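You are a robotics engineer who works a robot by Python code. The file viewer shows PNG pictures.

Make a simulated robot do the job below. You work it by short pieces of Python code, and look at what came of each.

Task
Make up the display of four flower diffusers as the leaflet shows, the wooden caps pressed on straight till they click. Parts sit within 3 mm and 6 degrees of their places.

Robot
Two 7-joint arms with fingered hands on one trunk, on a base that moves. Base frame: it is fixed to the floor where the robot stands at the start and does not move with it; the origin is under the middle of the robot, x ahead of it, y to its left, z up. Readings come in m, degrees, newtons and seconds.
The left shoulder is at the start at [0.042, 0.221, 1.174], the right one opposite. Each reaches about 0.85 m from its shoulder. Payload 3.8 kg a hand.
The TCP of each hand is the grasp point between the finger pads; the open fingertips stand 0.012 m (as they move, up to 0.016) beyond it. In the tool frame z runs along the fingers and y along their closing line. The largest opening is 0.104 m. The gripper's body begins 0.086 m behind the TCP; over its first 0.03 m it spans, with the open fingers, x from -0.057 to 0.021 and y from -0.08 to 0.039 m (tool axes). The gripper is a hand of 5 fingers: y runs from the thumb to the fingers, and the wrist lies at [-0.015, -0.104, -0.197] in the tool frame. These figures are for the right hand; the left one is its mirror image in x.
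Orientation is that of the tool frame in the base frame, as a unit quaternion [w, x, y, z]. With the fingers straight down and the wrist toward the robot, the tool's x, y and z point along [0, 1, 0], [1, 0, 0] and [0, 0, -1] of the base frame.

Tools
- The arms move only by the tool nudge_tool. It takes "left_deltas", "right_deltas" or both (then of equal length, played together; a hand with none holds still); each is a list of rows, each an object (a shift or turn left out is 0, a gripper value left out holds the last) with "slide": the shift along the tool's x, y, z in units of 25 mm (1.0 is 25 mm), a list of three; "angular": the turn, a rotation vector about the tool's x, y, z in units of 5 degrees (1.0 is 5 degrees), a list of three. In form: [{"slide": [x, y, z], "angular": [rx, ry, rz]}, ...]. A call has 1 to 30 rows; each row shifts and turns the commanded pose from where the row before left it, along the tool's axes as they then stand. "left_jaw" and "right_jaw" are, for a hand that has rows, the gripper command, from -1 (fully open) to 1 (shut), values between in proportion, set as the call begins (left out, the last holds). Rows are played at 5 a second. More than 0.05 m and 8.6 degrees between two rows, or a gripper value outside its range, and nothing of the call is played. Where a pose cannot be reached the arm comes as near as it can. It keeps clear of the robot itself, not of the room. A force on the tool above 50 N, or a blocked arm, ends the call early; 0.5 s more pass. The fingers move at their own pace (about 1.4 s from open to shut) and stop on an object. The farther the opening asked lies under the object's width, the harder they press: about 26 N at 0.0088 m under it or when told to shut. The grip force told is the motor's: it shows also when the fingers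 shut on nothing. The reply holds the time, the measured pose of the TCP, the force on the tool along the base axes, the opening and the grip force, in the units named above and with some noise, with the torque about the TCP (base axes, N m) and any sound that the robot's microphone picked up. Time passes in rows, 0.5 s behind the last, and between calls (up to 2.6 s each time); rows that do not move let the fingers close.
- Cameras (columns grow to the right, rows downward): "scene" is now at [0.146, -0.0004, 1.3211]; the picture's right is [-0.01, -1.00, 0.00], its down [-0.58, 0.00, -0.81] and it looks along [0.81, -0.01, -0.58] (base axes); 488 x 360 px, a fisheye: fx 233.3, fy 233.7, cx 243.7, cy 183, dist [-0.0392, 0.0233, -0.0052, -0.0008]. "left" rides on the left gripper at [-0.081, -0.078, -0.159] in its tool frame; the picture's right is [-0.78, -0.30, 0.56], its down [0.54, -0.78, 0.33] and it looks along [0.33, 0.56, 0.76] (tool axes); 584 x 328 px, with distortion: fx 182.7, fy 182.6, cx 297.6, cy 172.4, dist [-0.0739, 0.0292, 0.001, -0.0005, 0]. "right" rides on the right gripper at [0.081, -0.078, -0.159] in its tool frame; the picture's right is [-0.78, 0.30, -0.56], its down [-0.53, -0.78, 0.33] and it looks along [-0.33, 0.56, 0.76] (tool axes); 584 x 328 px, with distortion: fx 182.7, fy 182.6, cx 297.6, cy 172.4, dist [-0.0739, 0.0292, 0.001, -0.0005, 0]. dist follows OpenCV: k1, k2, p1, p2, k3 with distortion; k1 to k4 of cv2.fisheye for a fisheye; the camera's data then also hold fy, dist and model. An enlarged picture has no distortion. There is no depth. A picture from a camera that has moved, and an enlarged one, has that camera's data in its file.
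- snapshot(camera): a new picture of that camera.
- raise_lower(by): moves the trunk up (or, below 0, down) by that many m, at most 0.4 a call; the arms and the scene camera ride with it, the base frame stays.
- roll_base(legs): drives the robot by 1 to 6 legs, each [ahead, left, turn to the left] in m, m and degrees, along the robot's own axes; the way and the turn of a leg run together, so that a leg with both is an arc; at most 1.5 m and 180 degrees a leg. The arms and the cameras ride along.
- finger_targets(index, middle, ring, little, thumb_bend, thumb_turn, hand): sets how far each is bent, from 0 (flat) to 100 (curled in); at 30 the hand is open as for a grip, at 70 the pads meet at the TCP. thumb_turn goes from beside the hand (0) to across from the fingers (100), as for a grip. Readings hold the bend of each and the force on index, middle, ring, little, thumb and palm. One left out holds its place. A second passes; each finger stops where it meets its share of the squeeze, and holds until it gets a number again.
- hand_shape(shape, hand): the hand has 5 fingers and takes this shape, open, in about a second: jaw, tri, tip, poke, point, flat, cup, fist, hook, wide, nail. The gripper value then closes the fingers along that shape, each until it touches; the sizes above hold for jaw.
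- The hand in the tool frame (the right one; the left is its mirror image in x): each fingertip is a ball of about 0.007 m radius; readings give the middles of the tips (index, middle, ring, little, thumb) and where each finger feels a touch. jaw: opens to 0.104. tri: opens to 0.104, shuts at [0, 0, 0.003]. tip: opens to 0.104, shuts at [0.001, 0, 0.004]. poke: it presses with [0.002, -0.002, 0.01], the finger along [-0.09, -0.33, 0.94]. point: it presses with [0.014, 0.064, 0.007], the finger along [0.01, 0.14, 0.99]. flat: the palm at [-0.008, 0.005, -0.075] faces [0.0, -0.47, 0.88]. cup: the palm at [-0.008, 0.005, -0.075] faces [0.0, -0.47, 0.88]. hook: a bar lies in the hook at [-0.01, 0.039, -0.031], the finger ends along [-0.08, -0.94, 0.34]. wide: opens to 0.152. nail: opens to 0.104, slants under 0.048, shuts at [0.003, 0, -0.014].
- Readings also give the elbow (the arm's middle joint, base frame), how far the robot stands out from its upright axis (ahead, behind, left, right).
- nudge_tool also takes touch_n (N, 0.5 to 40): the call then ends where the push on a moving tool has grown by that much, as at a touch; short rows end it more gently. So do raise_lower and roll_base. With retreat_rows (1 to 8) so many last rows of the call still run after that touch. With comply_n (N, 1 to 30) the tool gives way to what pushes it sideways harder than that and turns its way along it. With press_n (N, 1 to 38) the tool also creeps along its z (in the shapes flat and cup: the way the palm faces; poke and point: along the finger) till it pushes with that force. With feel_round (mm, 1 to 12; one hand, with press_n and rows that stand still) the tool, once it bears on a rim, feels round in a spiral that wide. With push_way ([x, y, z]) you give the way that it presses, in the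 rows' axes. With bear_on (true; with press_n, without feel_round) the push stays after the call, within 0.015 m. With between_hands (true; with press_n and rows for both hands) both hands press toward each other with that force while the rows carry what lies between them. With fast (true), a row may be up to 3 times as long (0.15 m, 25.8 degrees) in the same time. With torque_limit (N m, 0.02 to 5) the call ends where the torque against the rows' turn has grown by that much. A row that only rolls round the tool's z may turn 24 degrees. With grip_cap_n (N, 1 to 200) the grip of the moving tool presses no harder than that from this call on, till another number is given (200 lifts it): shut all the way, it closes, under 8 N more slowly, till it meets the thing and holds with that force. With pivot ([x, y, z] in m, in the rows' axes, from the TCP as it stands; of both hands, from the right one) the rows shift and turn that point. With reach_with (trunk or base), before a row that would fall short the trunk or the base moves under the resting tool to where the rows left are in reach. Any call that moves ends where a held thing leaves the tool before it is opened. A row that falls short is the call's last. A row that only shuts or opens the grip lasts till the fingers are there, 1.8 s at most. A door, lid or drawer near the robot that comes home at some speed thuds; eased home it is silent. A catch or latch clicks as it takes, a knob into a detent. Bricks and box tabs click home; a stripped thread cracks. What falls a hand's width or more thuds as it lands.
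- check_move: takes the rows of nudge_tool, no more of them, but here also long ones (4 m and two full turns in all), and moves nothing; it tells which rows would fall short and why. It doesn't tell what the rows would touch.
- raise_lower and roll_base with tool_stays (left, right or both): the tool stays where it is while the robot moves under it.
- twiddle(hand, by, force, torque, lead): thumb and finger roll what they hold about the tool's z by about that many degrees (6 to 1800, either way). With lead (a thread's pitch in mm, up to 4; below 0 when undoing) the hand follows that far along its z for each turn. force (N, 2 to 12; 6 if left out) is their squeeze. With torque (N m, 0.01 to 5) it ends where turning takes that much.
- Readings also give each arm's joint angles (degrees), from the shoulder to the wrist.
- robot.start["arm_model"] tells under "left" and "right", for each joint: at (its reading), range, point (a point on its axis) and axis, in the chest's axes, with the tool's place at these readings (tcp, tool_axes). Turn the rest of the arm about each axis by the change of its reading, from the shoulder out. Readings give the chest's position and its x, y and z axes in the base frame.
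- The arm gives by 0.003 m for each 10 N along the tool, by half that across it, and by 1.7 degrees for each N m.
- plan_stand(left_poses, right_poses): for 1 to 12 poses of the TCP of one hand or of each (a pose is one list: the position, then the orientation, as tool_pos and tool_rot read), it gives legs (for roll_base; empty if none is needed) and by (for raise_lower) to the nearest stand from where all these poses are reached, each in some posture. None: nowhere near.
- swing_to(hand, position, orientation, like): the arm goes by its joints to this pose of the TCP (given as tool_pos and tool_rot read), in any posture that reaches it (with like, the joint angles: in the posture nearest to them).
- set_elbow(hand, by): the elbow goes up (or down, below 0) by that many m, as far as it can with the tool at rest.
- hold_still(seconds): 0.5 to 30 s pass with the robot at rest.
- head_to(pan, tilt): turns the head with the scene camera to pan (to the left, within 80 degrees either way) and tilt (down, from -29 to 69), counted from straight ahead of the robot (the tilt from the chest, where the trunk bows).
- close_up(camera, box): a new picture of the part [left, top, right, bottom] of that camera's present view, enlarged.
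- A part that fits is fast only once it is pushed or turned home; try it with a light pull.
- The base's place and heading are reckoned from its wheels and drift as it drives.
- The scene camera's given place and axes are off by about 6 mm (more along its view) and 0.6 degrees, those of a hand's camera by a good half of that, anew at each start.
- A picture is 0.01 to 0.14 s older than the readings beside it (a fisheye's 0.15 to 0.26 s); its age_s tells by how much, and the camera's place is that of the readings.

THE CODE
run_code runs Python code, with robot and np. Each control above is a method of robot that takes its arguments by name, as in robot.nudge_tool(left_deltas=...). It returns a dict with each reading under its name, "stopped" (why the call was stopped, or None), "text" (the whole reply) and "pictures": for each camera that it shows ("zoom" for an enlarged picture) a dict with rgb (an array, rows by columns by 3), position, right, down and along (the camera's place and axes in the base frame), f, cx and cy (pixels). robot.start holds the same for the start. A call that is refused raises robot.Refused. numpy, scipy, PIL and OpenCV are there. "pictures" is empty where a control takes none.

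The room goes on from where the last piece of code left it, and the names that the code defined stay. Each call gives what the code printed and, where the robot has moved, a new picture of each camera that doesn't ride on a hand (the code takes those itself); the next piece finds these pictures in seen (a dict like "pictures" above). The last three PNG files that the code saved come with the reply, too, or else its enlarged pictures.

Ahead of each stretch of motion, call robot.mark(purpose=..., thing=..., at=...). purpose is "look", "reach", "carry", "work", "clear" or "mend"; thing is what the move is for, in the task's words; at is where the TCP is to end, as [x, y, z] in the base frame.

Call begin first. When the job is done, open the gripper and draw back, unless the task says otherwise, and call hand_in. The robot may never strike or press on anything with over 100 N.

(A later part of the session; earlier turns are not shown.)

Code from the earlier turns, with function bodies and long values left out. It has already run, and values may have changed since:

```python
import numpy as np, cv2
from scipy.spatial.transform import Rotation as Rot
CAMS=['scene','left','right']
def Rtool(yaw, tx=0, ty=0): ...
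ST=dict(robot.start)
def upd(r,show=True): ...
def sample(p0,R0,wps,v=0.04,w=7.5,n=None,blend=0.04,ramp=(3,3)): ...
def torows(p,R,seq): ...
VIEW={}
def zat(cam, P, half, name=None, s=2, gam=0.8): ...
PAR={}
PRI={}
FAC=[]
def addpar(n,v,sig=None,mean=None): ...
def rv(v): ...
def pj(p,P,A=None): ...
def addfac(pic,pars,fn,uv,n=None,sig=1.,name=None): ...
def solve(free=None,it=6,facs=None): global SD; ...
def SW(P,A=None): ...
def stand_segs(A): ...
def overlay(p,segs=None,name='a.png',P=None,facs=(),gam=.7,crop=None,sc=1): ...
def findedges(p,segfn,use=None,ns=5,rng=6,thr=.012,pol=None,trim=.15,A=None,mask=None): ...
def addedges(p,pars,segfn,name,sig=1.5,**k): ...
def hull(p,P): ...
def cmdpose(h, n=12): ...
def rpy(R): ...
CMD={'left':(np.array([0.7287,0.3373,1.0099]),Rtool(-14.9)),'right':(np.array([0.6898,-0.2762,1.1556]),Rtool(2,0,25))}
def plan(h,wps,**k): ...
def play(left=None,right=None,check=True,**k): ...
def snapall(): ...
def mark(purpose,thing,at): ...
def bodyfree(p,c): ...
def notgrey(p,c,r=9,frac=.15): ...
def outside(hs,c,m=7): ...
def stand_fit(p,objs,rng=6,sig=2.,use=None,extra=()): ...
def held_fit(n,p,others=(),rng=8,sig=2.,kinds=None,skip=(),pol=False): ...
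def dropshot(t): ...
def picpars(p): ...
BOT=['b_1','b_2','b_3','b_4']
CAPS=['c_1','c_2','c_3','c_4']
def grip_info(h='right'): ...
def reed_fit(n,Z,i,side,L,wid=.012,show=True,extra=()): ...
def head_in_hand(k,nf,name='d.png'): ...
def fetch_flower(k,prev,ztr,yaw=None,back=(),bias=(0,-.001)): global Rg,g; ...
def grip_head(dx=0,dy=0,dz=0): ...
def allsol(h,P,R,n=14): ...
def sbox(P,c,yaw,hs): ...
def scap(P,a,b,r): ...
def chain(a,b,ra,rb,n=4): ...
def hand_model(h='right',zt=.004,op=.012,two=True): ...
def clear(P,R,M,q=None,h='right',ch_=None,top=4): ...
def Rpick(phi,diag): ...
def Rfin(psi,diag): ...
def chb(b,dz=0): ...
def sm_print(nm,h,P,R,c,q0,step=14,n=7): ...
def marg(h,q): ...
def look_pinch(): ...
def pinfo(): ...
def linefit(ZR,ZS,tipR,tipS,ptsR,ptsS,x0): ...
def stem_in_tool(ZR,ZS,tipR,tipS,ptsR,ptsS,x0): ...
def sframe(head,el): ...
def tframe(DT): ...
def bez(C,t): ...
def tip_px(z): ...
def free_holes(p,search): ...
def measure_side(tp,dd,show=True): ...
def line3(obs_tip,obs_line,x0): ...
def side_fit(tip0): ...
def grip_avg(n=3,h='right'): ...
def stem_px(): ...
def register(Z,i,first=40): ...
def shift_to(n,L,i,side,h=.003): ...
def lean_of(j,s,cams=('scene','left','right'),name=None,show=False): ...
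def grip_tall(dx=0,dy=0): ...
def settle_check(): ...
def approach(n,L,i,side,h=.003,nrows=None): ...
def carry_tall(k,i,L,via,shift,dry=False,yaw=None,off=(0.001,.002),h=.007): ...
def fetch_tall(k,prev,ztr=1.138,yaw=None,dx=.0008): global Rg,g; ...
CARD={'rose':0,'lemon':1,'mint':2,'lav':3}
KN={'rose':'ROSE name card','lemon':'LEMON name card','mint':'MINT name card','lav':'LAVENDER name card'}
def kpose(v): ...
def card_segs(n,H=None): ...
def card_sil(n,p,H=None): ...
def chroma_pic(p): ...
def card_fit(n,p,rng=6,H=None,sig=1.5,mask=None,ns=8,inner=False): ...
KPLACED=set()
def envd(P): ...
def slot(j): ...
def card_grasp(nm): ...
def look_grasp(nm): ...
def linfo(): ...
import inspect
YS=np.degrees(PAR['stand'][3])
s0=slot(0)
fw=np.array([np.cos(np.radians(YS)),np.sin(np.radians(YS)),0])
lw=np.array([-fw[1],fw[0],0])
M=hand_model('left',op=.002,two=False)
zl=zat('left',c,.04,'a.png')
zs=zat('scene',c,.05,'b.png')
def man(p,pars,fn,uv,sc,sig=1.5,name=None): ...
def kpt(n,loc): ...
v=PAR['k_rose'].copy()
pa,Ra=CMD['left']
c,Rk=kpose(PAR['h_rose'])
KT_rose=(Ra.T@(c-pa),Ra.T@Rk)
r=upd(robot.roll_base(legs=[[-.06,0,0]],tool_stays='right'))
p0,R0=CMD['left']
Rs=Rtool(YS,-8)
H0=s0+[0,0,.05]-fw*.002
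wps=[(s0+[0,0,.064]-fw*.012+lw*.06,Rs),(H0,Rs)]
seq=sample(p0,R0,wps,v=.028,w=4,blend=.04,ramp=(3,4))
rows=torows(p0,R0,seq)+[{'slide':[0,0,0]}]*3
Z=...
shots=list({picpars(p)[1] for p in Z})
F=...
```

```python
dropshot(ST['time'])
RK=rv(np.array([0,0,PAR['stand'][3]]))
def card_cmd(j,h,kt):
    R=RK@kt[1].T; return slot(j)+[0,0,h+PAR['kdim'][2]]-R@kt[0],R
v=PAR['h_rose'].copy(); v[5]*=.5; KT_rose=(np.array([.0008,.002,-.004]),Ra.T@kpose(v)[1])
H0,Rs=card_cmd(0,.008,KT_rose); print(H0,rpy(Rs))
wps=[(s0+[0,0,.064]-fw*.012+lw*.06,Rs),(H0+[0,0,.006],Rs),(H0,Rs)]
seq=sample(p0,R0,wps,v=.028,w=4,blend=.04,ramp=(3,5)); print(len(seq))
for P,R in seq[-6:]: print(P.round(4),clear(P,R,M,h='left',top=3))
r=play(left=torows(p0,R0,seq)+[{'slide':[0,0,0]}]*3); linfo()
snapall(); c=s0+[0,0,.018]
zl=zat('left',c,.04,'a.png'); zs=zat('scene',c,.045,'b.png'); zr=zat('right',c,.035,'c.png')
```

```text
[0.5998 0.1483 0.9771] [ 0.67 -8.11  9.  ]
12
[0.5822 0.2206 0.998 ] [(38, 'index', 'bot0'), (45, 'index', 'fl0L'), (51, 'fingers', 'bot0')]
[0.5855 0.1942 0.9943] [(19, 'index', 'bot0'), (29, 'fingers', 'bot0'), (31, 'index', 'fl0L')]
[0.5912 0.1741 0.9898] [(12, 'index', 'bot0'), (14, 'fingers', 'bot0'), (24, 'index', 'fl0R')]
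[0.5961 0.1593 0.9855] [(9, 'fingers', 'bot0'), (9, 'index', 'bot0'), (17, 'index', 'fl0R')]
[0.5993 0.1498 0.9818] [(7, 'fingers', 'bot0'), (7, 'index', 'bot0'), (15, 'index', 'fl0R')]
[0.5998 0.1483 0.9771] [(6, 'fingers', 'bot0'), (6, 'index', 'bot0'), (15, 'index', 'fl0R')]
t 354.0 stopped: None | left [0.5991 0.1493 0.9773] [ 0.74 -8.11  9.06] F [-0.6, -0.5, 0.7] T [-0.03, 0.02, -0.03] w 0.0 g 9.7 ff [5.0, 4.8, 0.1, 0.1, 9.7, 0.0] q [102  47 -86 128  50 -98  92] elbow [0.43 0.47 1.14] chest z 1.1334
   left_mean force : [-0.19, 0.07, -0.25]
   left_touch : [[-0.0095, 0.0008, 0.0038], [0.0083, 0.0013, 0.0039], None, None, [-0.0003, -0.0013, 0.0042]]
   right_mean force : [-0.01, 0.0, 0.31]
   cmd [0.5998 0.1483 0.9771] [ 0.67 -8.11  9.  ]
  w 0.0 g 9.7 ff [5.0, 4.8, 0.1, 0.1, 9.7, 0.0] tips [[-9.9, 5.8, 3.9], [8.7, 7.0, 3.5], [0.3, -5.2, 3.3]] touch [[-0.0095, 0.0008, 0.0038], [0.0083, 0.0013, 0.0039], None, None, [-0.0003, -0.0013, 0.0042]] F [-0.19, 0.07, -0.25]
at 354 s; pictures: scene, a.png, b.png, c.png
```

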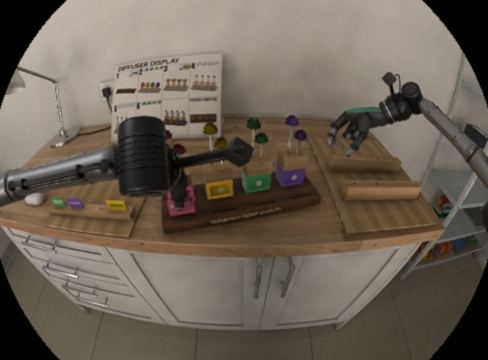

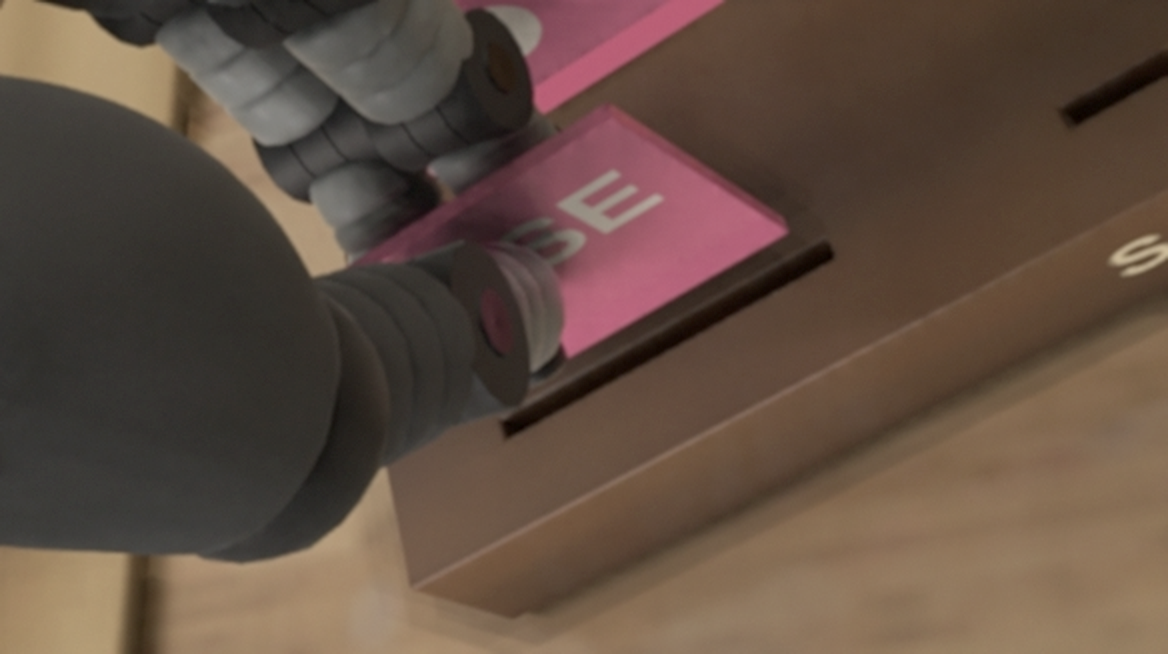

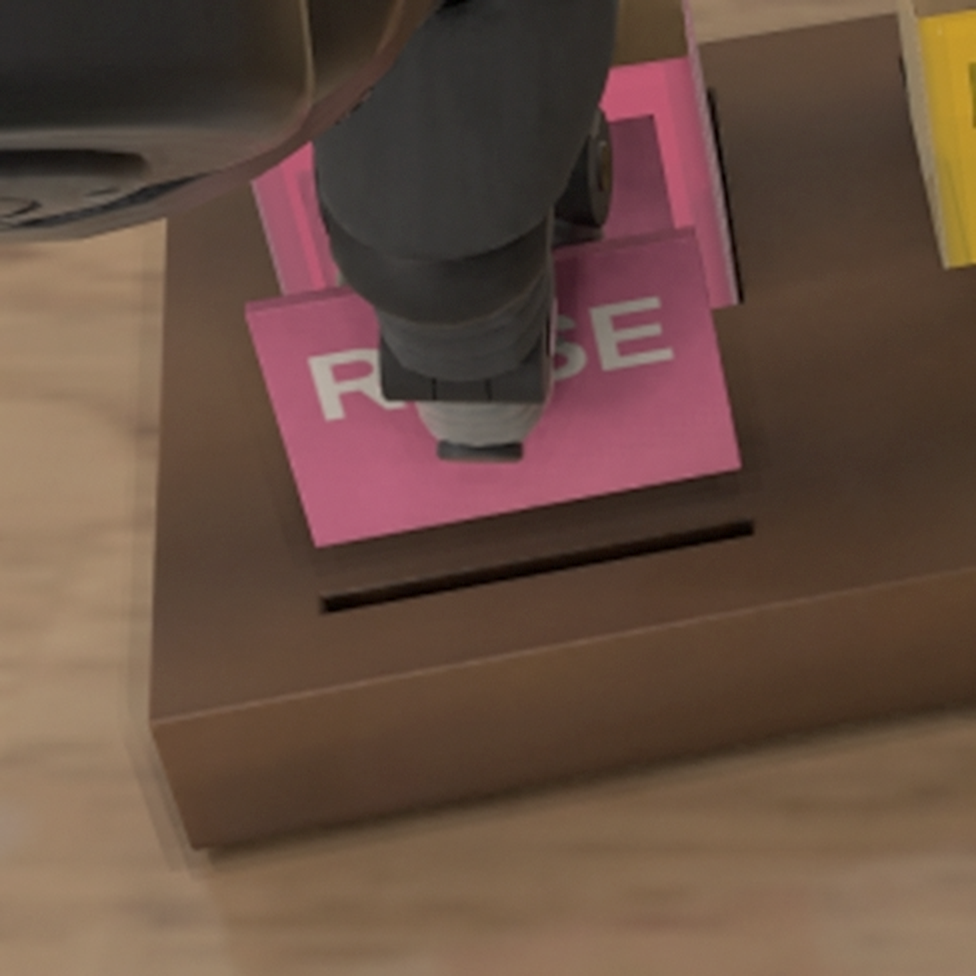

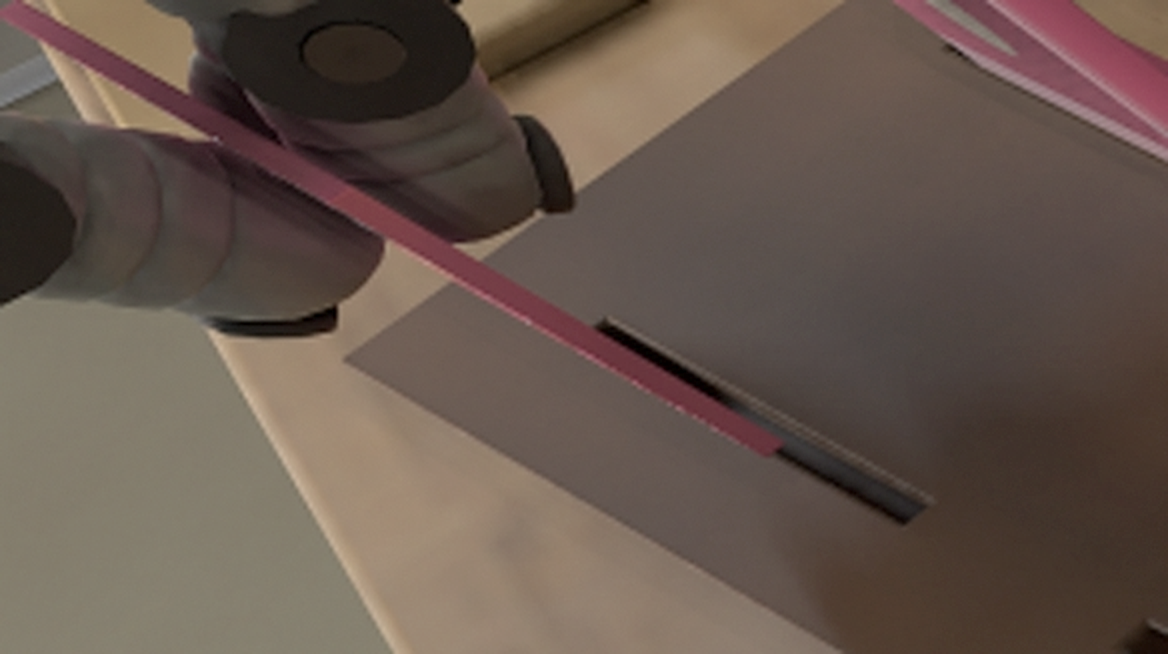

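```python
def khull(p,n,grow=8):
    P=card_segs(n)(PAR).reshape(-1,3); return hull(p,P)
def placed_hulls(p): return [hull(p,card_segs('h_'+m)(PAR).reshape(-1,3)) for m in KPLACED]
def kreport(nm):
    j=CARD[nm]; c,R=kpose(PAR['h_'+nm]); W_,T_,H_=PAR['kdim']; s=slot(j)
    b=np.array([c+R@[0,y*W_/2,-H_] for y in(1,-1)]); e=(b-s)@RK
    ang=np.degrees(Rot.from_matrix(RK.T@R).as_rotvec())
    print('bottom left (fwd,left,up) mm',(e[0]-[0,W_/2,0])*1000,'right',(e[1]+[0,W_/2,0])*1000,'roll,pitch,yaw',ang.round(2)); return e.mean(0),ang
def kmeasure(nm,kt=None,new=True,first=25,H=None,zc=.018):
    j=CARD[nm]; n='h_'+nm; s=slot(j); c=s+[0,0,zc]
    if new: snapall()
    dropshot(ST['time'])
    if kt is not None:
        P,R=CMD['left']; Rk=R@kt[1]; a=Rot.from_matrix(Rk).as_euler('ZYX'); addpar(n,np.r_[P+R@kt[0],a],[.004,.004,.004,.05,.06,.05])
    Z=[zat('left',c,.045),zat('scene',c,.045),zat('right',c,.04+.003*j)]
    Wd=[zat('scene',SW([-.05,.07,0]),.1),zat('scene',SW([-.05,-.07,0]),.1),zat('right',SW([-.06,.06,0]),.07),zat('right',SW([-.06,-.08,0]),.07),zat('left',s-lw*.04,.07)]
    shots=list({picpars(p)[1] for p in Z})
    for sh in shots: PAR[sh][:]=PAR[sh]
    def reg(ps,rng):
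        return [stand_fit(p,BOT+CAPS,rng=rng,use=list(range(16,36)) if p['cam']!='right' else list(range(16,32)),extra=[khull(p,n)]+placed_hulls(p)) for p in ps]
    for rng in(14,5): reg(Wd,rng); solve(free=shots,it=4)
    for rng in(first,10,5,4):
        F=[card_fit(n,z,rng if z['cam']!='scene' or rng<8 else min(rng,14),inner=rng<8,H=H) for z in Z]; G=reg(Z,5); q=solve(free=shots+[n],it=4)
    print(q,[0 if f is None else len(f['uv']) for f in F+G],{s_[1]:np.round(PAR[s_]*1000,1) for s_ in shots},'sd',SD[n])
    for z,nm_,f,g in zip(Z,('a.png','b.png','c.png'),F,G): overlay(z,list(card_segs(n)(PAR))+list(stand_segs(PAR)[16:]),nm_,facs=[f,g])
    globals()['KZ']=Z
    return kreport(nm)
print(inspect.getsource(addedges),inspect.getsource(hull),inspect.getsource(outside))
e,ang=kmeasure('rose',KT_rose,new=False)
```

```text
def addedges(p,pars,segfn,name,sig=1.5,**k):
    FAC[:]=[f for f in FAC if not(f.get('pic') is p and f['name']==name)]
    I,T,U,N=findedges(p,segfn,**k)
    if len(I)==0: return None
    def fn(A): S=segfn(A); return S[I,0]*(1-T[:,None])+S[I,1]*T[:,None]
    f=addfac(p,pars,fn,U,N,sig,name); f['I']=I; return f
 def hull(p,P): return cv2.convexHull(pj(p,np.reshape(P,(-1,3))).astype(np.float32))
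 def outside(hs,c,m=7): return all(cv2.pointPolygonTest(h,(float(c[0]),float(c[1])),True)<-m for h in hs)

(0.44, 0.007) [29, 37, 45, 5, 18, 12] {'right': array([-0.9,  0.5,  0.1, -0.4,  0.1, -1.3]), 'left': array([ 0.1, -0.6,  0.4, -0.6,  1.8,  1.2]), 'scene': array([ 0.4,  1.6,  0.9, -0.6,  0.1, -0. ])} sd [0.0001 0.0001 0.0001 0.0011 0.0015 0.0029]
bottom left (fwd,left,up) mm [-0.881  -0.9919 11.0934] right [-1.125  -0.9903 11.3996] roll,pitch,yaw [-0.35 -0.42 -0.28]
at 354 s; pictures: a.png, b.png, c.png
```

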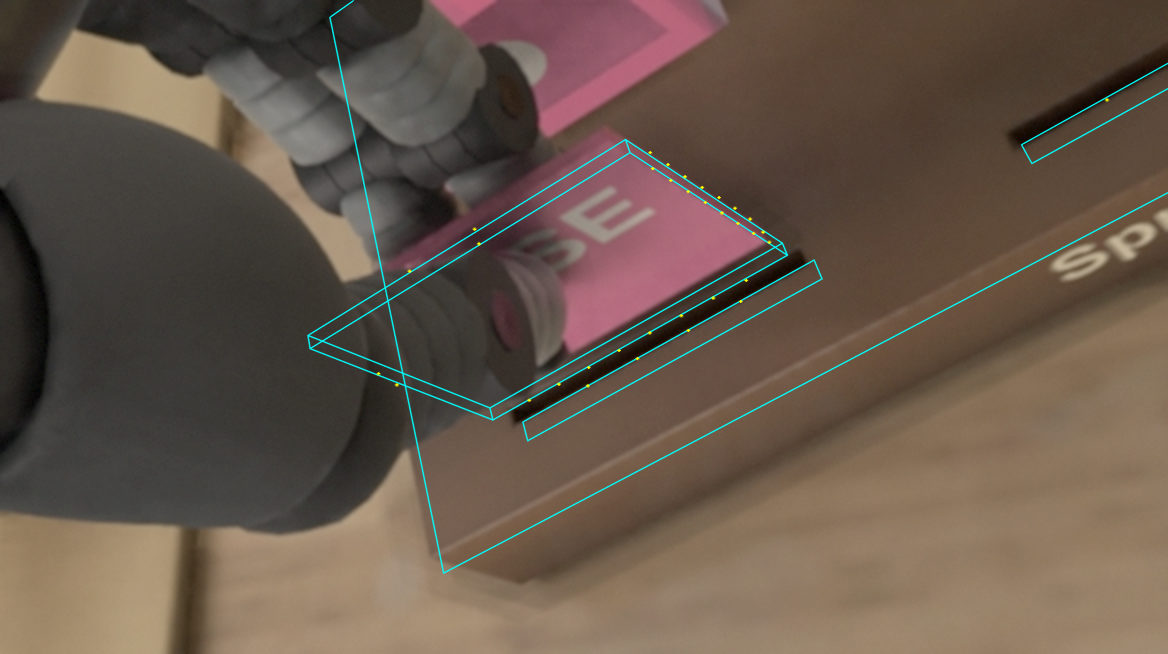

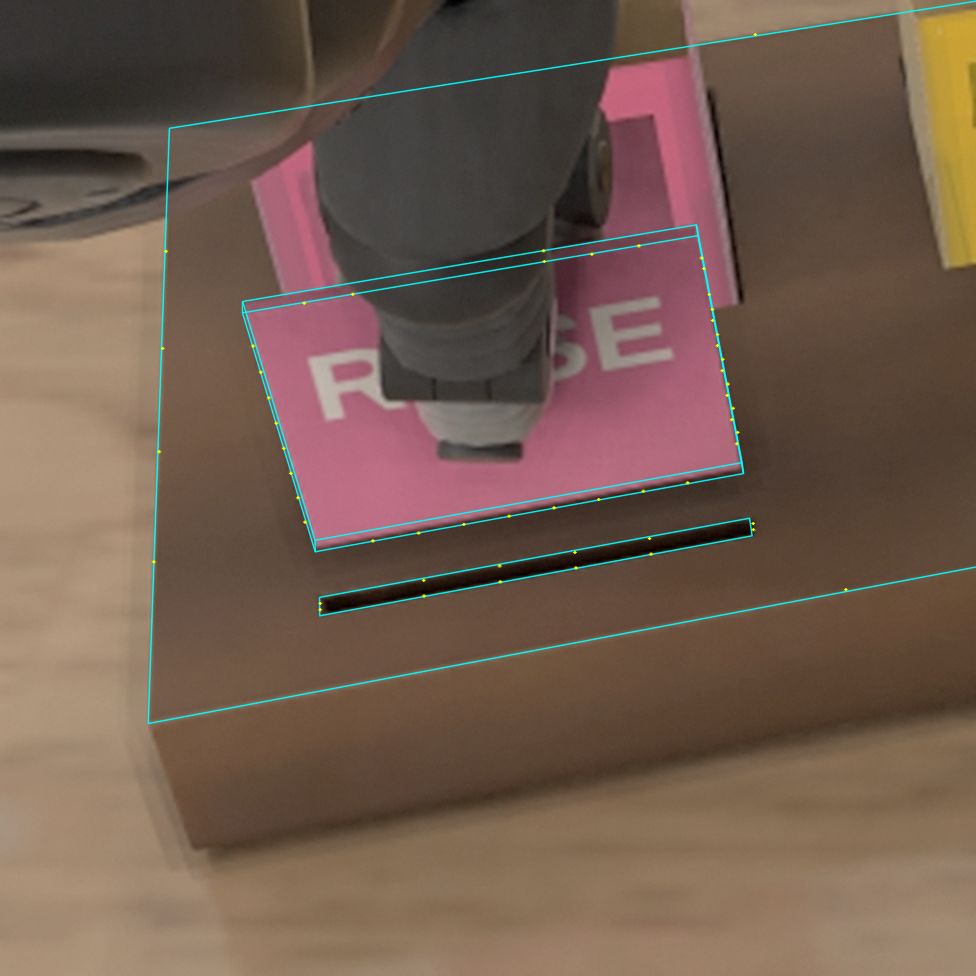

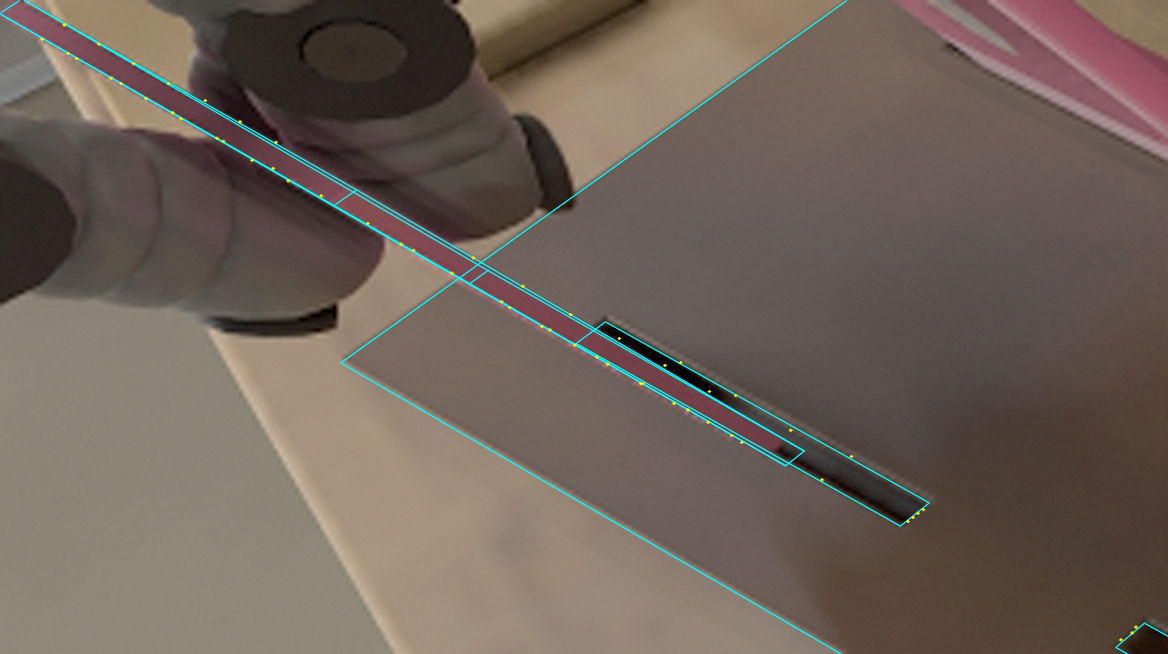

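```python
def slot_fit(p,rng,hs,sig=1.5):
    S=stand_segs(PAR)
    def pol(i):
        k=16+(i-16)//4*4; cen=pj(p,S[k:k+4].reshape(-1,3).mean(0))[0]; a,b=pj(p,S[i]); e=b-a; return 1 if np.array([-e[1],e[0]])@(a-cen)>0 else -1
    return addedges(p,['stand','sdim'],stand_segs,'stand',use=list(range(16,32)),rng=rng,ns=6,sig=sig,pol=pol,mask=lambda c:outside(hs,c,m=5) and bodyfree(p,c) and (p['cam']=='right' or notgrey(p,c,r=14,frac=.45)))
def card_fit2(n,p,rng=4,H=None,sig=1.5,hs=()):
    sil=card_sil(n,p,H); sf=card_segs(n,H); FAC[:]=[f for f in FAC if not(f.get('pic') is p and f['name']==n)]
    use=[j for j in sil if not(H and j in(2,3,9,11))]
    I,T,U,N=findedges(p,sf,use=use,rng=rng,ns=8,trim=.08,mask=lambda c:bodyfree(p,c) and outside(hs,c) and (notgrey(p,c,r=7,frac=.3) if p['cam']!='right' else True),thr=.015)
    if len(I)==0: return None
    # keep only edges that have the card's colour just inside
    cen=pj(p,sf(PAR).reshape(-1,3).mean(0))[0]; keep=[]
    for i,(u,nn) in enumerate(zip(U,N)):
        a,b=pj(p,sf(PAR)[I[i]]); sg=1 if nn@(cen-a)>0 else -1; q=np.round(u+sg*nn*5).astype(int); col=p['rgb'][q[1]-1:q[1]+2,q[0]-1:q[0]+2].reshape(-1,3).mean(0)
        keep.append(iscard(n[2:],col))
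    keep=np.array(keep)
    if not keep.any(): return None
    I,T,U,N=I[keep],T[keep],U[keep],N[keep]
    def fn(A): S=sf(A); return S[I,0]*(1-T[:,None])+S[I,1]*T[:,None]
    f=addfac(p,[n,'kdim'],fn,U,N,sig,n); f['I']=I; return f
def iscard(nm,c):
    r,g,b=np.array(c,float)+3
    return {'rose':r>1.35*g and b>1.03*g,'lemon':r>2*b and g>1.8*b,'mint':g>1.2*r and g>1.1*b,'lav':b>1.3*g and r>1.05*g}[nm]
def kmeasure(nm,kt=None,new=True,first=25,H=None,zc=.018,kfree=False):
    j=CARD[nm]; n='h_'+nm; s=slot(j); c=s+[0,0,zc]
    if new: snapall()
    dropshot(ST['time'])
    for cam in CAMS:
        k=('shot',cam,str(VIEW[cam]['shot'][1]))
        if k in PAR: PAR[k][:]=0
    if kt is not None:
        P,R=CMD['left']; Rk=R@kt[1]; a=Rot.from_matrix(Rk).as_euler('ZYX'); addpar(n,np.r_[P+R@kt[0],a],[.004,.004,.004,.05,.06,.05])
    Z=[zat('left',c,.045),zat('scene',c,.045),zat('right',c,.045)]
    Wd=[zat('scene',SW([-.05,.07,0]),.1),zat('scene',SW([-.05,-.07,0]),.1),zat('right',SW([-.06,.06,0]),.07),zat('right',SW([-.06,-.08,0]),.07),zat('left',s-lw*.04,.07)]
    shots=list({picpars(p)[1] for p in Z})
    def reg(ps,rng): return [slot_fit(p,rng,[khull(p,n)]+placed_hulls(p)) for p in ps]
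    for rng in(14,5): reg(Wd,rng); solve(free=shots,it=4)
    for rng in(first,12):
        F=[card_fit(n,z,rng if z['cam']!='scene' else min(rng,14),H=H) for z in Z]; G=reg(Z,8); q=solve(free=shots+[n],it=4)
    for rng in(10,6,4):
        F=[card_fit2(n,z,rng,H=H,hs=placed_hulls(z) if z['cam']=='left' else ()) for z in Z]; G=reg(Z,5); q=solve(free=shots+[n]+(['kdim'] if kfree else []),it=4)
    print(q,[0 if f is None else len(f['uv']) for f in F+G],{s_[1]:np.round(PAR[s_]*1000,1) for s_ in shots},'sd',SD[n],PAR['kdim'])
    for z,nm_,f,g in zip(Z,('a.png','b.png','c.png'),F,G): overlay(z,list(card_segs(n)(PAR))+list(stand_segs(PAR)[16:32]),nm_,facs=[f,g])
    globals()['KZ']=Z
    return kreport(nm)
print([k for k in PAR if k[0]=='shot'][-3:],VIEW['left']['shot'])
FAC[:]=[f for f in FAC if not(str(f['name']).startswith('k_'))]
PRI['kdim']=(np.array([.050,.0019,.0392]),np.array([.0005,.0003,.002]))
e,ang=kmeasure('rose',KT_rose,new=False,kfree=True)
```

```text
[('shot', 'left', '354.0'), ('shot', 'scene', '354.0'), ('shot', 'right', '354.0')] ('left', 354.0)
(0.37, 0.0) [21, 29, 32, 22, 16, 16] {'right': array([-0.9,  0.1, -0. , -0.5,  0.3, -1.5]), 'left': array([-0.1,  0.6,  0.9, -2.2,  0.6, -0.2]), 'scene': array([ 0.4,  1.5,  0.6, -0.7,  0.3,  0. ])} sd [0.0001 0.0001 0.0001 0.0019 0.0027 0.003 ] [0.05   0.0019 0.0384]
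bottom left (fwd,left,up) mm [-0.961  -0.8778 11.9725] right [-1.0986 -0.8768 12.2588] roll,pitch,yaw [-0.33 -0.36 -0.16]
at 354 s; pictures: a.png, b.png, c.png
```

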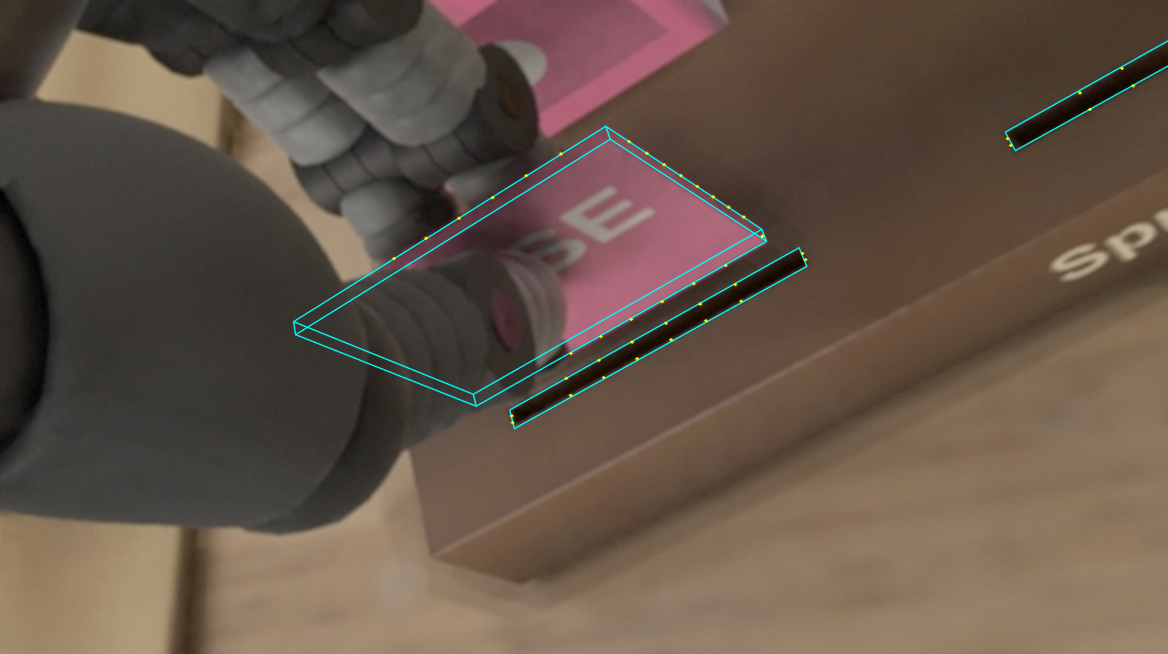

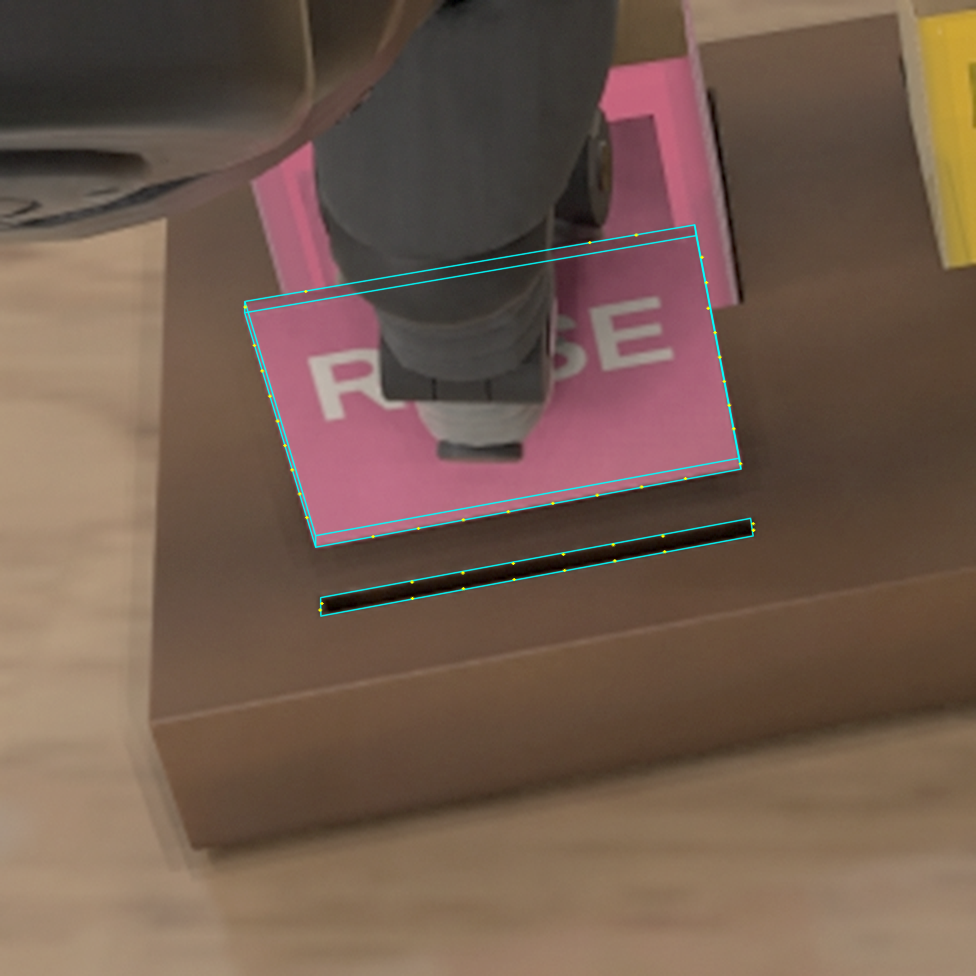

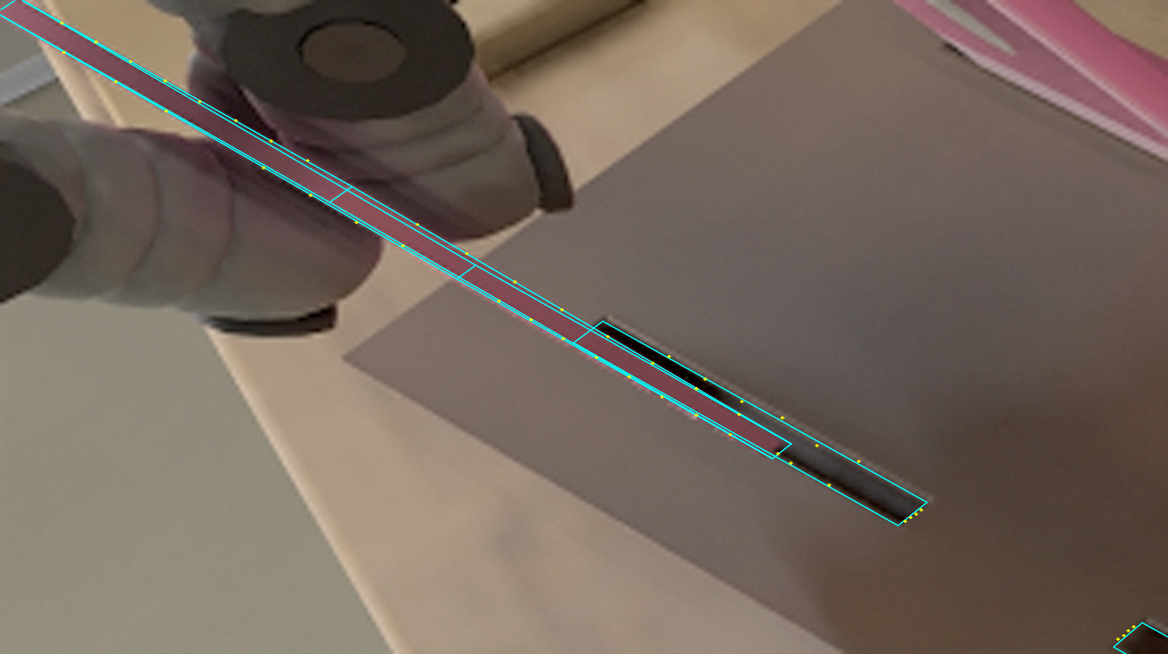

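```python
def kmove(nm,e,h,ang=None,v=.005,still=3,**k):
    n='h_'+nm; P,R=CMD['left']; c,Rk=kpose(PAR[n]); b=c+Rk@[0,0,-PAR['kdim'][2]]; kt=(R.T@(c-P),R.T@Rk)
    D=np.eye(3) if ang is None else RK@rv(-np.radians(ang))@RK.T
    d=RK@(np.array([0,0,h])-e); P2=b+d+D@(P-b); R2=D@R
    r=play(left=plan('left',[(P2,R2)],v=v,w=2,ramp=(2,2))+[{'slide':[0,0,0]}]*still,**k); return kt
FAC[:]=[f for f in FAC if f['name']!='h_rose']; PAR['kdim'][:]=[.05,.0019,.0382]
KT_rose=kmove('rose',e,.0025,ang*[1,0,1])
e,ang=kmeasure('rose',KT_rose,first=12)
```

```text
t 355.3 stopped: None | left [0.6011 0.1483 0.9673] [ 0.74 -8.11  9.06] F [0.4, 1.2, 0.8] T [0.01, 0.03, -0.02] w 0.0 g 10.1 ff [5.1, 5.1, 0.0, 0.0, 10.0, 0.0] q [101  47 -87 128  48 -97  93] elbow [0.43 0.47 1.13] chest z 1.1334
   left_mean force : [-0.31, -0.2, -0.14]
   left_touch : [[-0.0086, 0.0015, 0.0027], [0.0087, 0.0025, 0.0028], None, None, [0.0001, -0.0013, 0.0042]]
   right_mean force : [-0.06, -0.24, 0.25]
   cmd [0.6007 0.1491 0.9675] [ 1.01 -8.11  9.11]
(0.41, 0.0) [20, 28, 33, 15, 10, 13] {'right': array([-0.6, -0.7,  0.2, -0.7,  0.2, -1.5]), 'left': array([-0.1,  1.1, -0.2, -0.6, -0.8, -0.7]), 'scene': array([ 0.3,  1.7,  0.5, -0.8,  0.2,  0.1])} sd [0.0001 0.0001 0.0001 0.0014 0.0017 0.003 ] [0.05   0.0019 0.0382]
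bottom left (fwd,left,up) mm [-0.2942 -1.4332  2.6432] right [-0.1305 -1.4305  3.1374] roll,pitch,yaw [-0.56 -0.81  0.19]
at 355 s; pictures: scene, a.png, b.png, c.png
```

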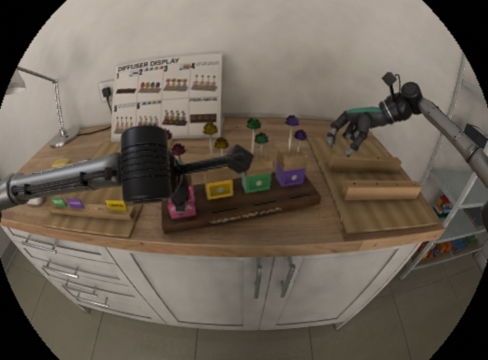

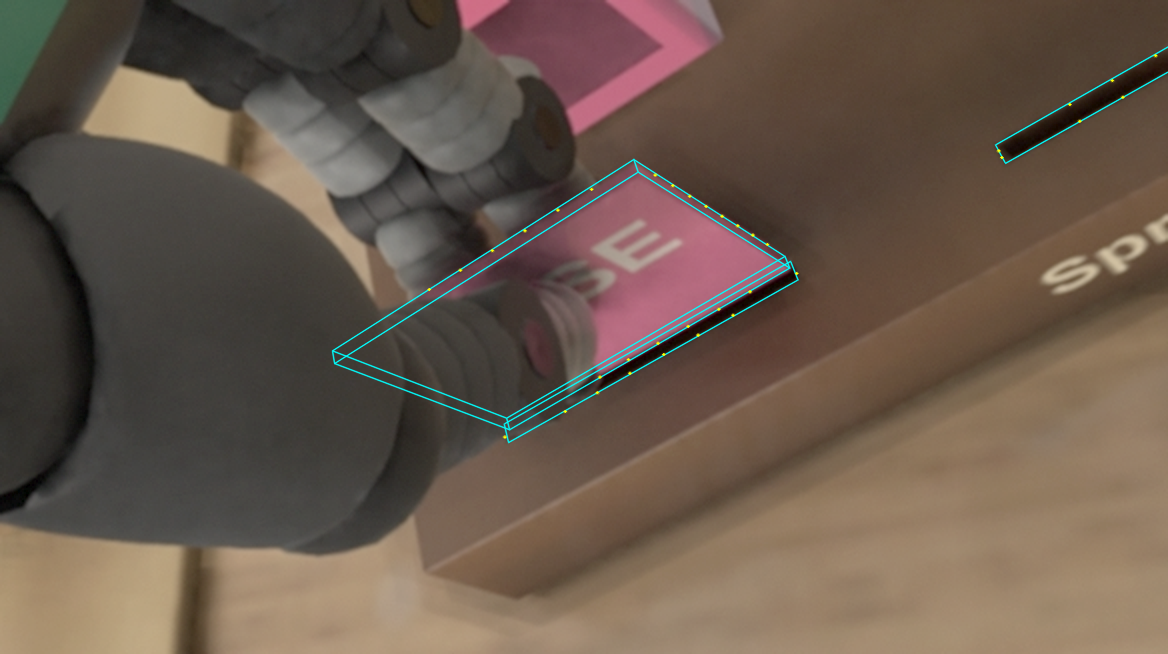

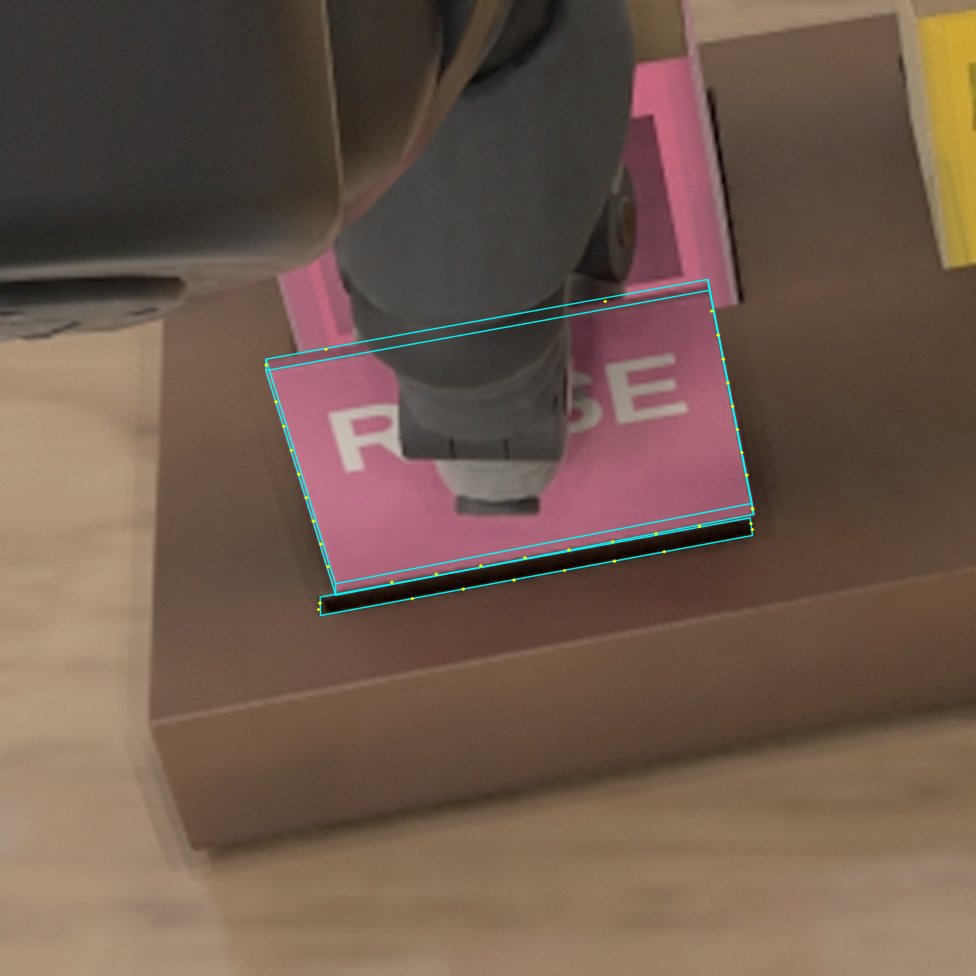

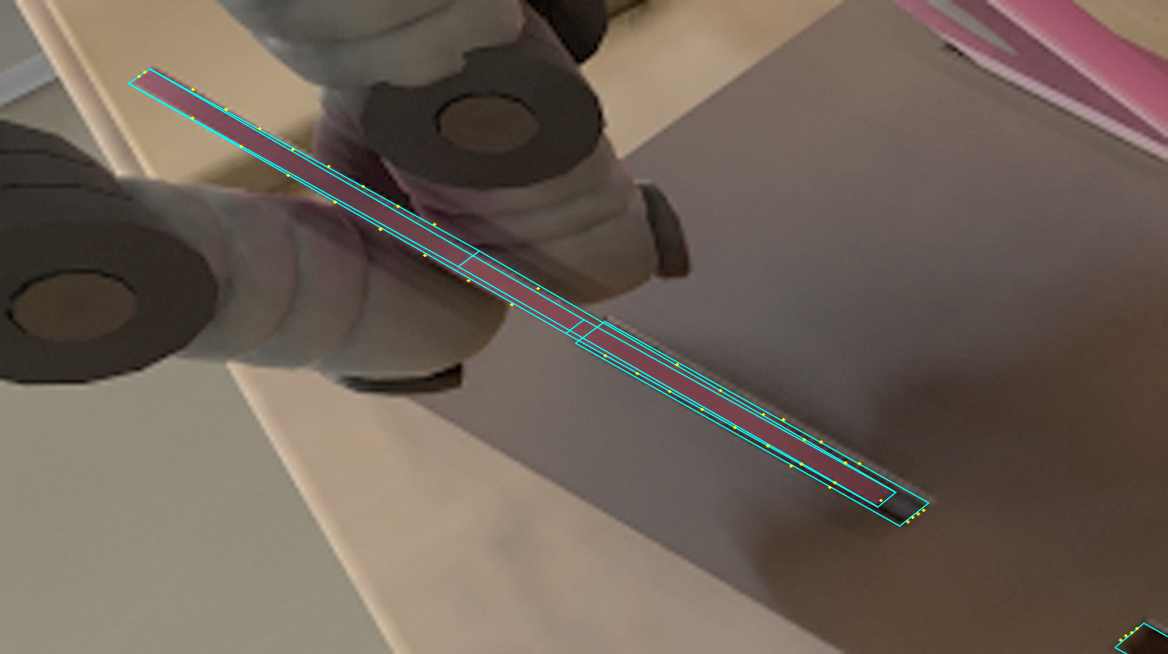

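```python
KT_rose=kmove('rose',e+[-.0001,0,0],.0012,None,v=.002,still=3)
e,ang=kmeasure('rose',KT_rose,first=12)
```

```text
t 356.6 stopped: None | left [0.6008 0.1496 0.9663] [ 0.74 -8.11  9.06] F [0.2, 0.0, 0.9] T [-0.02, 0.0, -0.05] w 0.0 g 9.9 ff [5.0, 5.1, 0.0, 0.1, 10.1, 0.0] q [101  47 -87 128  48 -97  93] elbow [0.43 0.47 1.13] chest z 1.1334
   left_mean force : [0.36, -0.16, -0.22]
   left_touch : [[-0.0092, 0.0008, 0.0026], [0.0076, 0.002, 0.0029], None, None, [-0.0004, -0.0011, 0.004]]
   right_mean force : [-0.18, -0.1, 0.09]
   cmd [0.6008 0.1506 0.9658] [ 1.01 -8.11  9.11]
(0.49, 0.006) [11, 17, 31, 12, 6, 11] {'right': array([-0.6, -0.1, -0.2, -0.6,  0.2, -1.3]), 'left': array([ 0.3,  1.1, -0.7, -0.5, -0.8, -2.3]), 'scene': array([ 0.1,  1.5, -0.3,  0. , -0.3, -0.7])} sd [0.     0.0001 0.0001 0.001  0.0012 0.0024] [0.05   0.0019 0.0382]
bottom left (fwd,left,up) mm [-0.3138 -1.3515  2.5808] right [-0.1452 -1.3494  3.0054] roll,pitch,yaw [-0.49 -0.76  0.2 ]
at 357 s; pictures: scene, a.png, b.png, c.png
```

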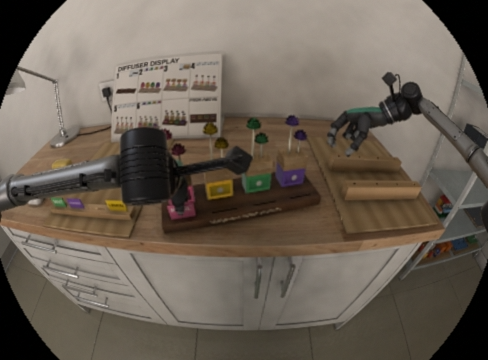

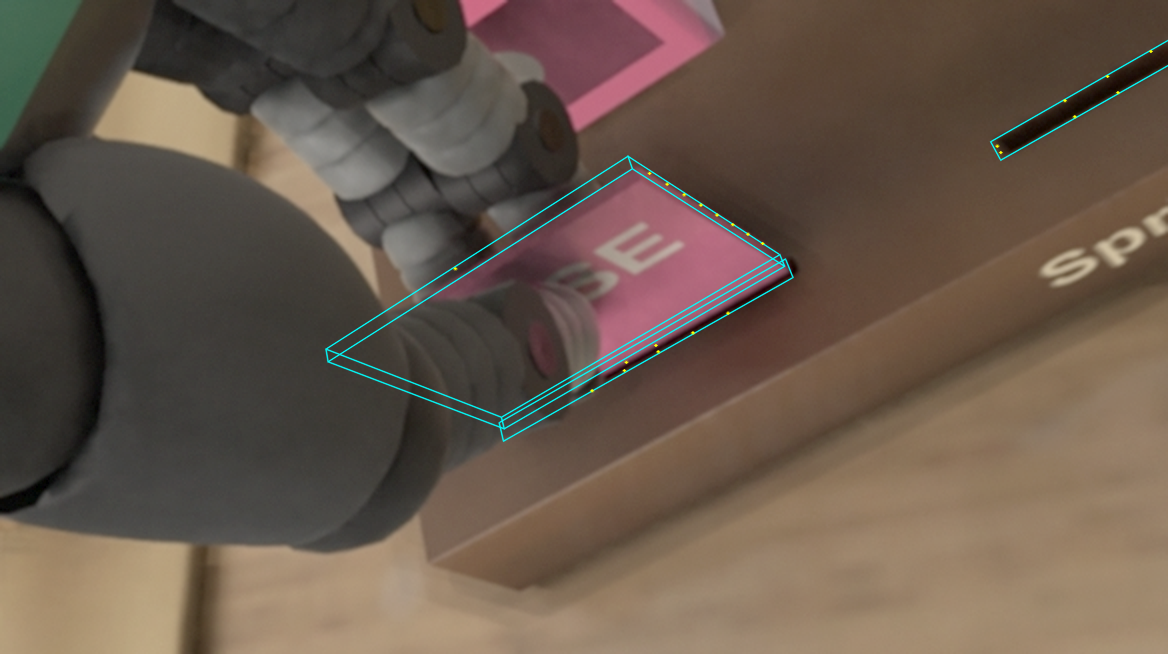

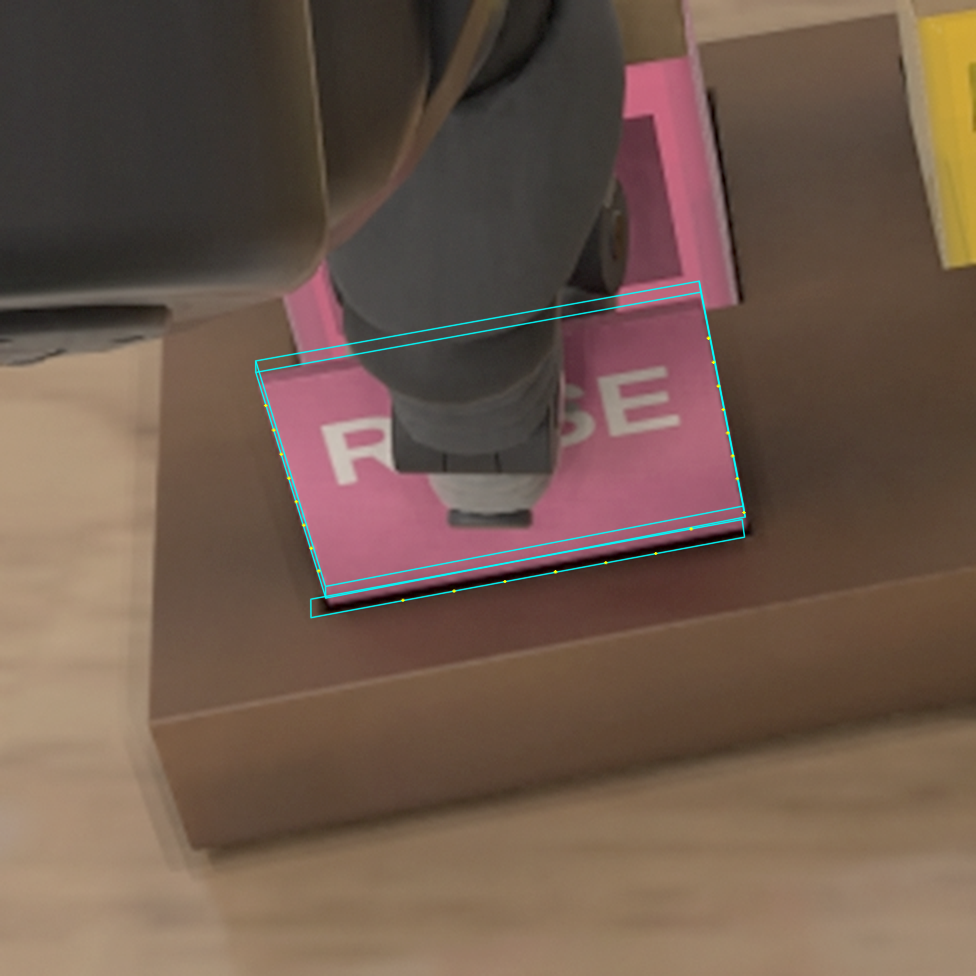

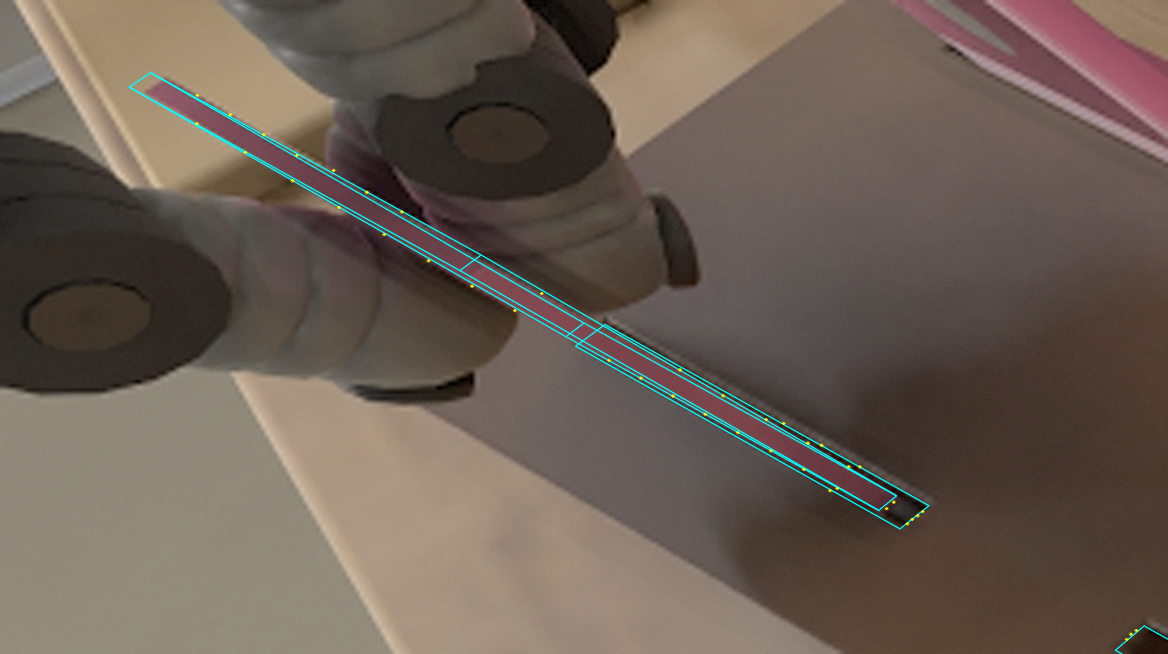

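```python
_km=kmeasure
def kmeasure(nm,*a,**k):
    FAC[:]=[f for f in FAC if f['name']!='h_'+nm and not(f['name']=='stand' and f['pic']['shot'][1]>350)]
    return _km(nm,*a,**k)
e,ang=kmeasure('rose',KT_rose,new=False,first=12)
```

```text
Traceback (most recent call last):
  File "code187", line 5, in <module>
    e,ang=kmeasure('rose',KT_rose,new=False,first=12)
          ~~~~~~~~^^^^^^^^^^^^^^^^^^^^^^^^^^^^^^^^^^^
  File "code187", line 3, in kmeasure
    FAC[:]=[f for f in FAC if f['name']!='h_'+nm and not(f['name']=='stand' and f['pic']['shot'][1]>350)]
                                                                                ^^^^^^^^^^^^^^^^^^^^^^^
TypeError: '>' not supported between instances of 'tuple' and 'int'
at 357 s; pictures: none, as the robot has not moved
```

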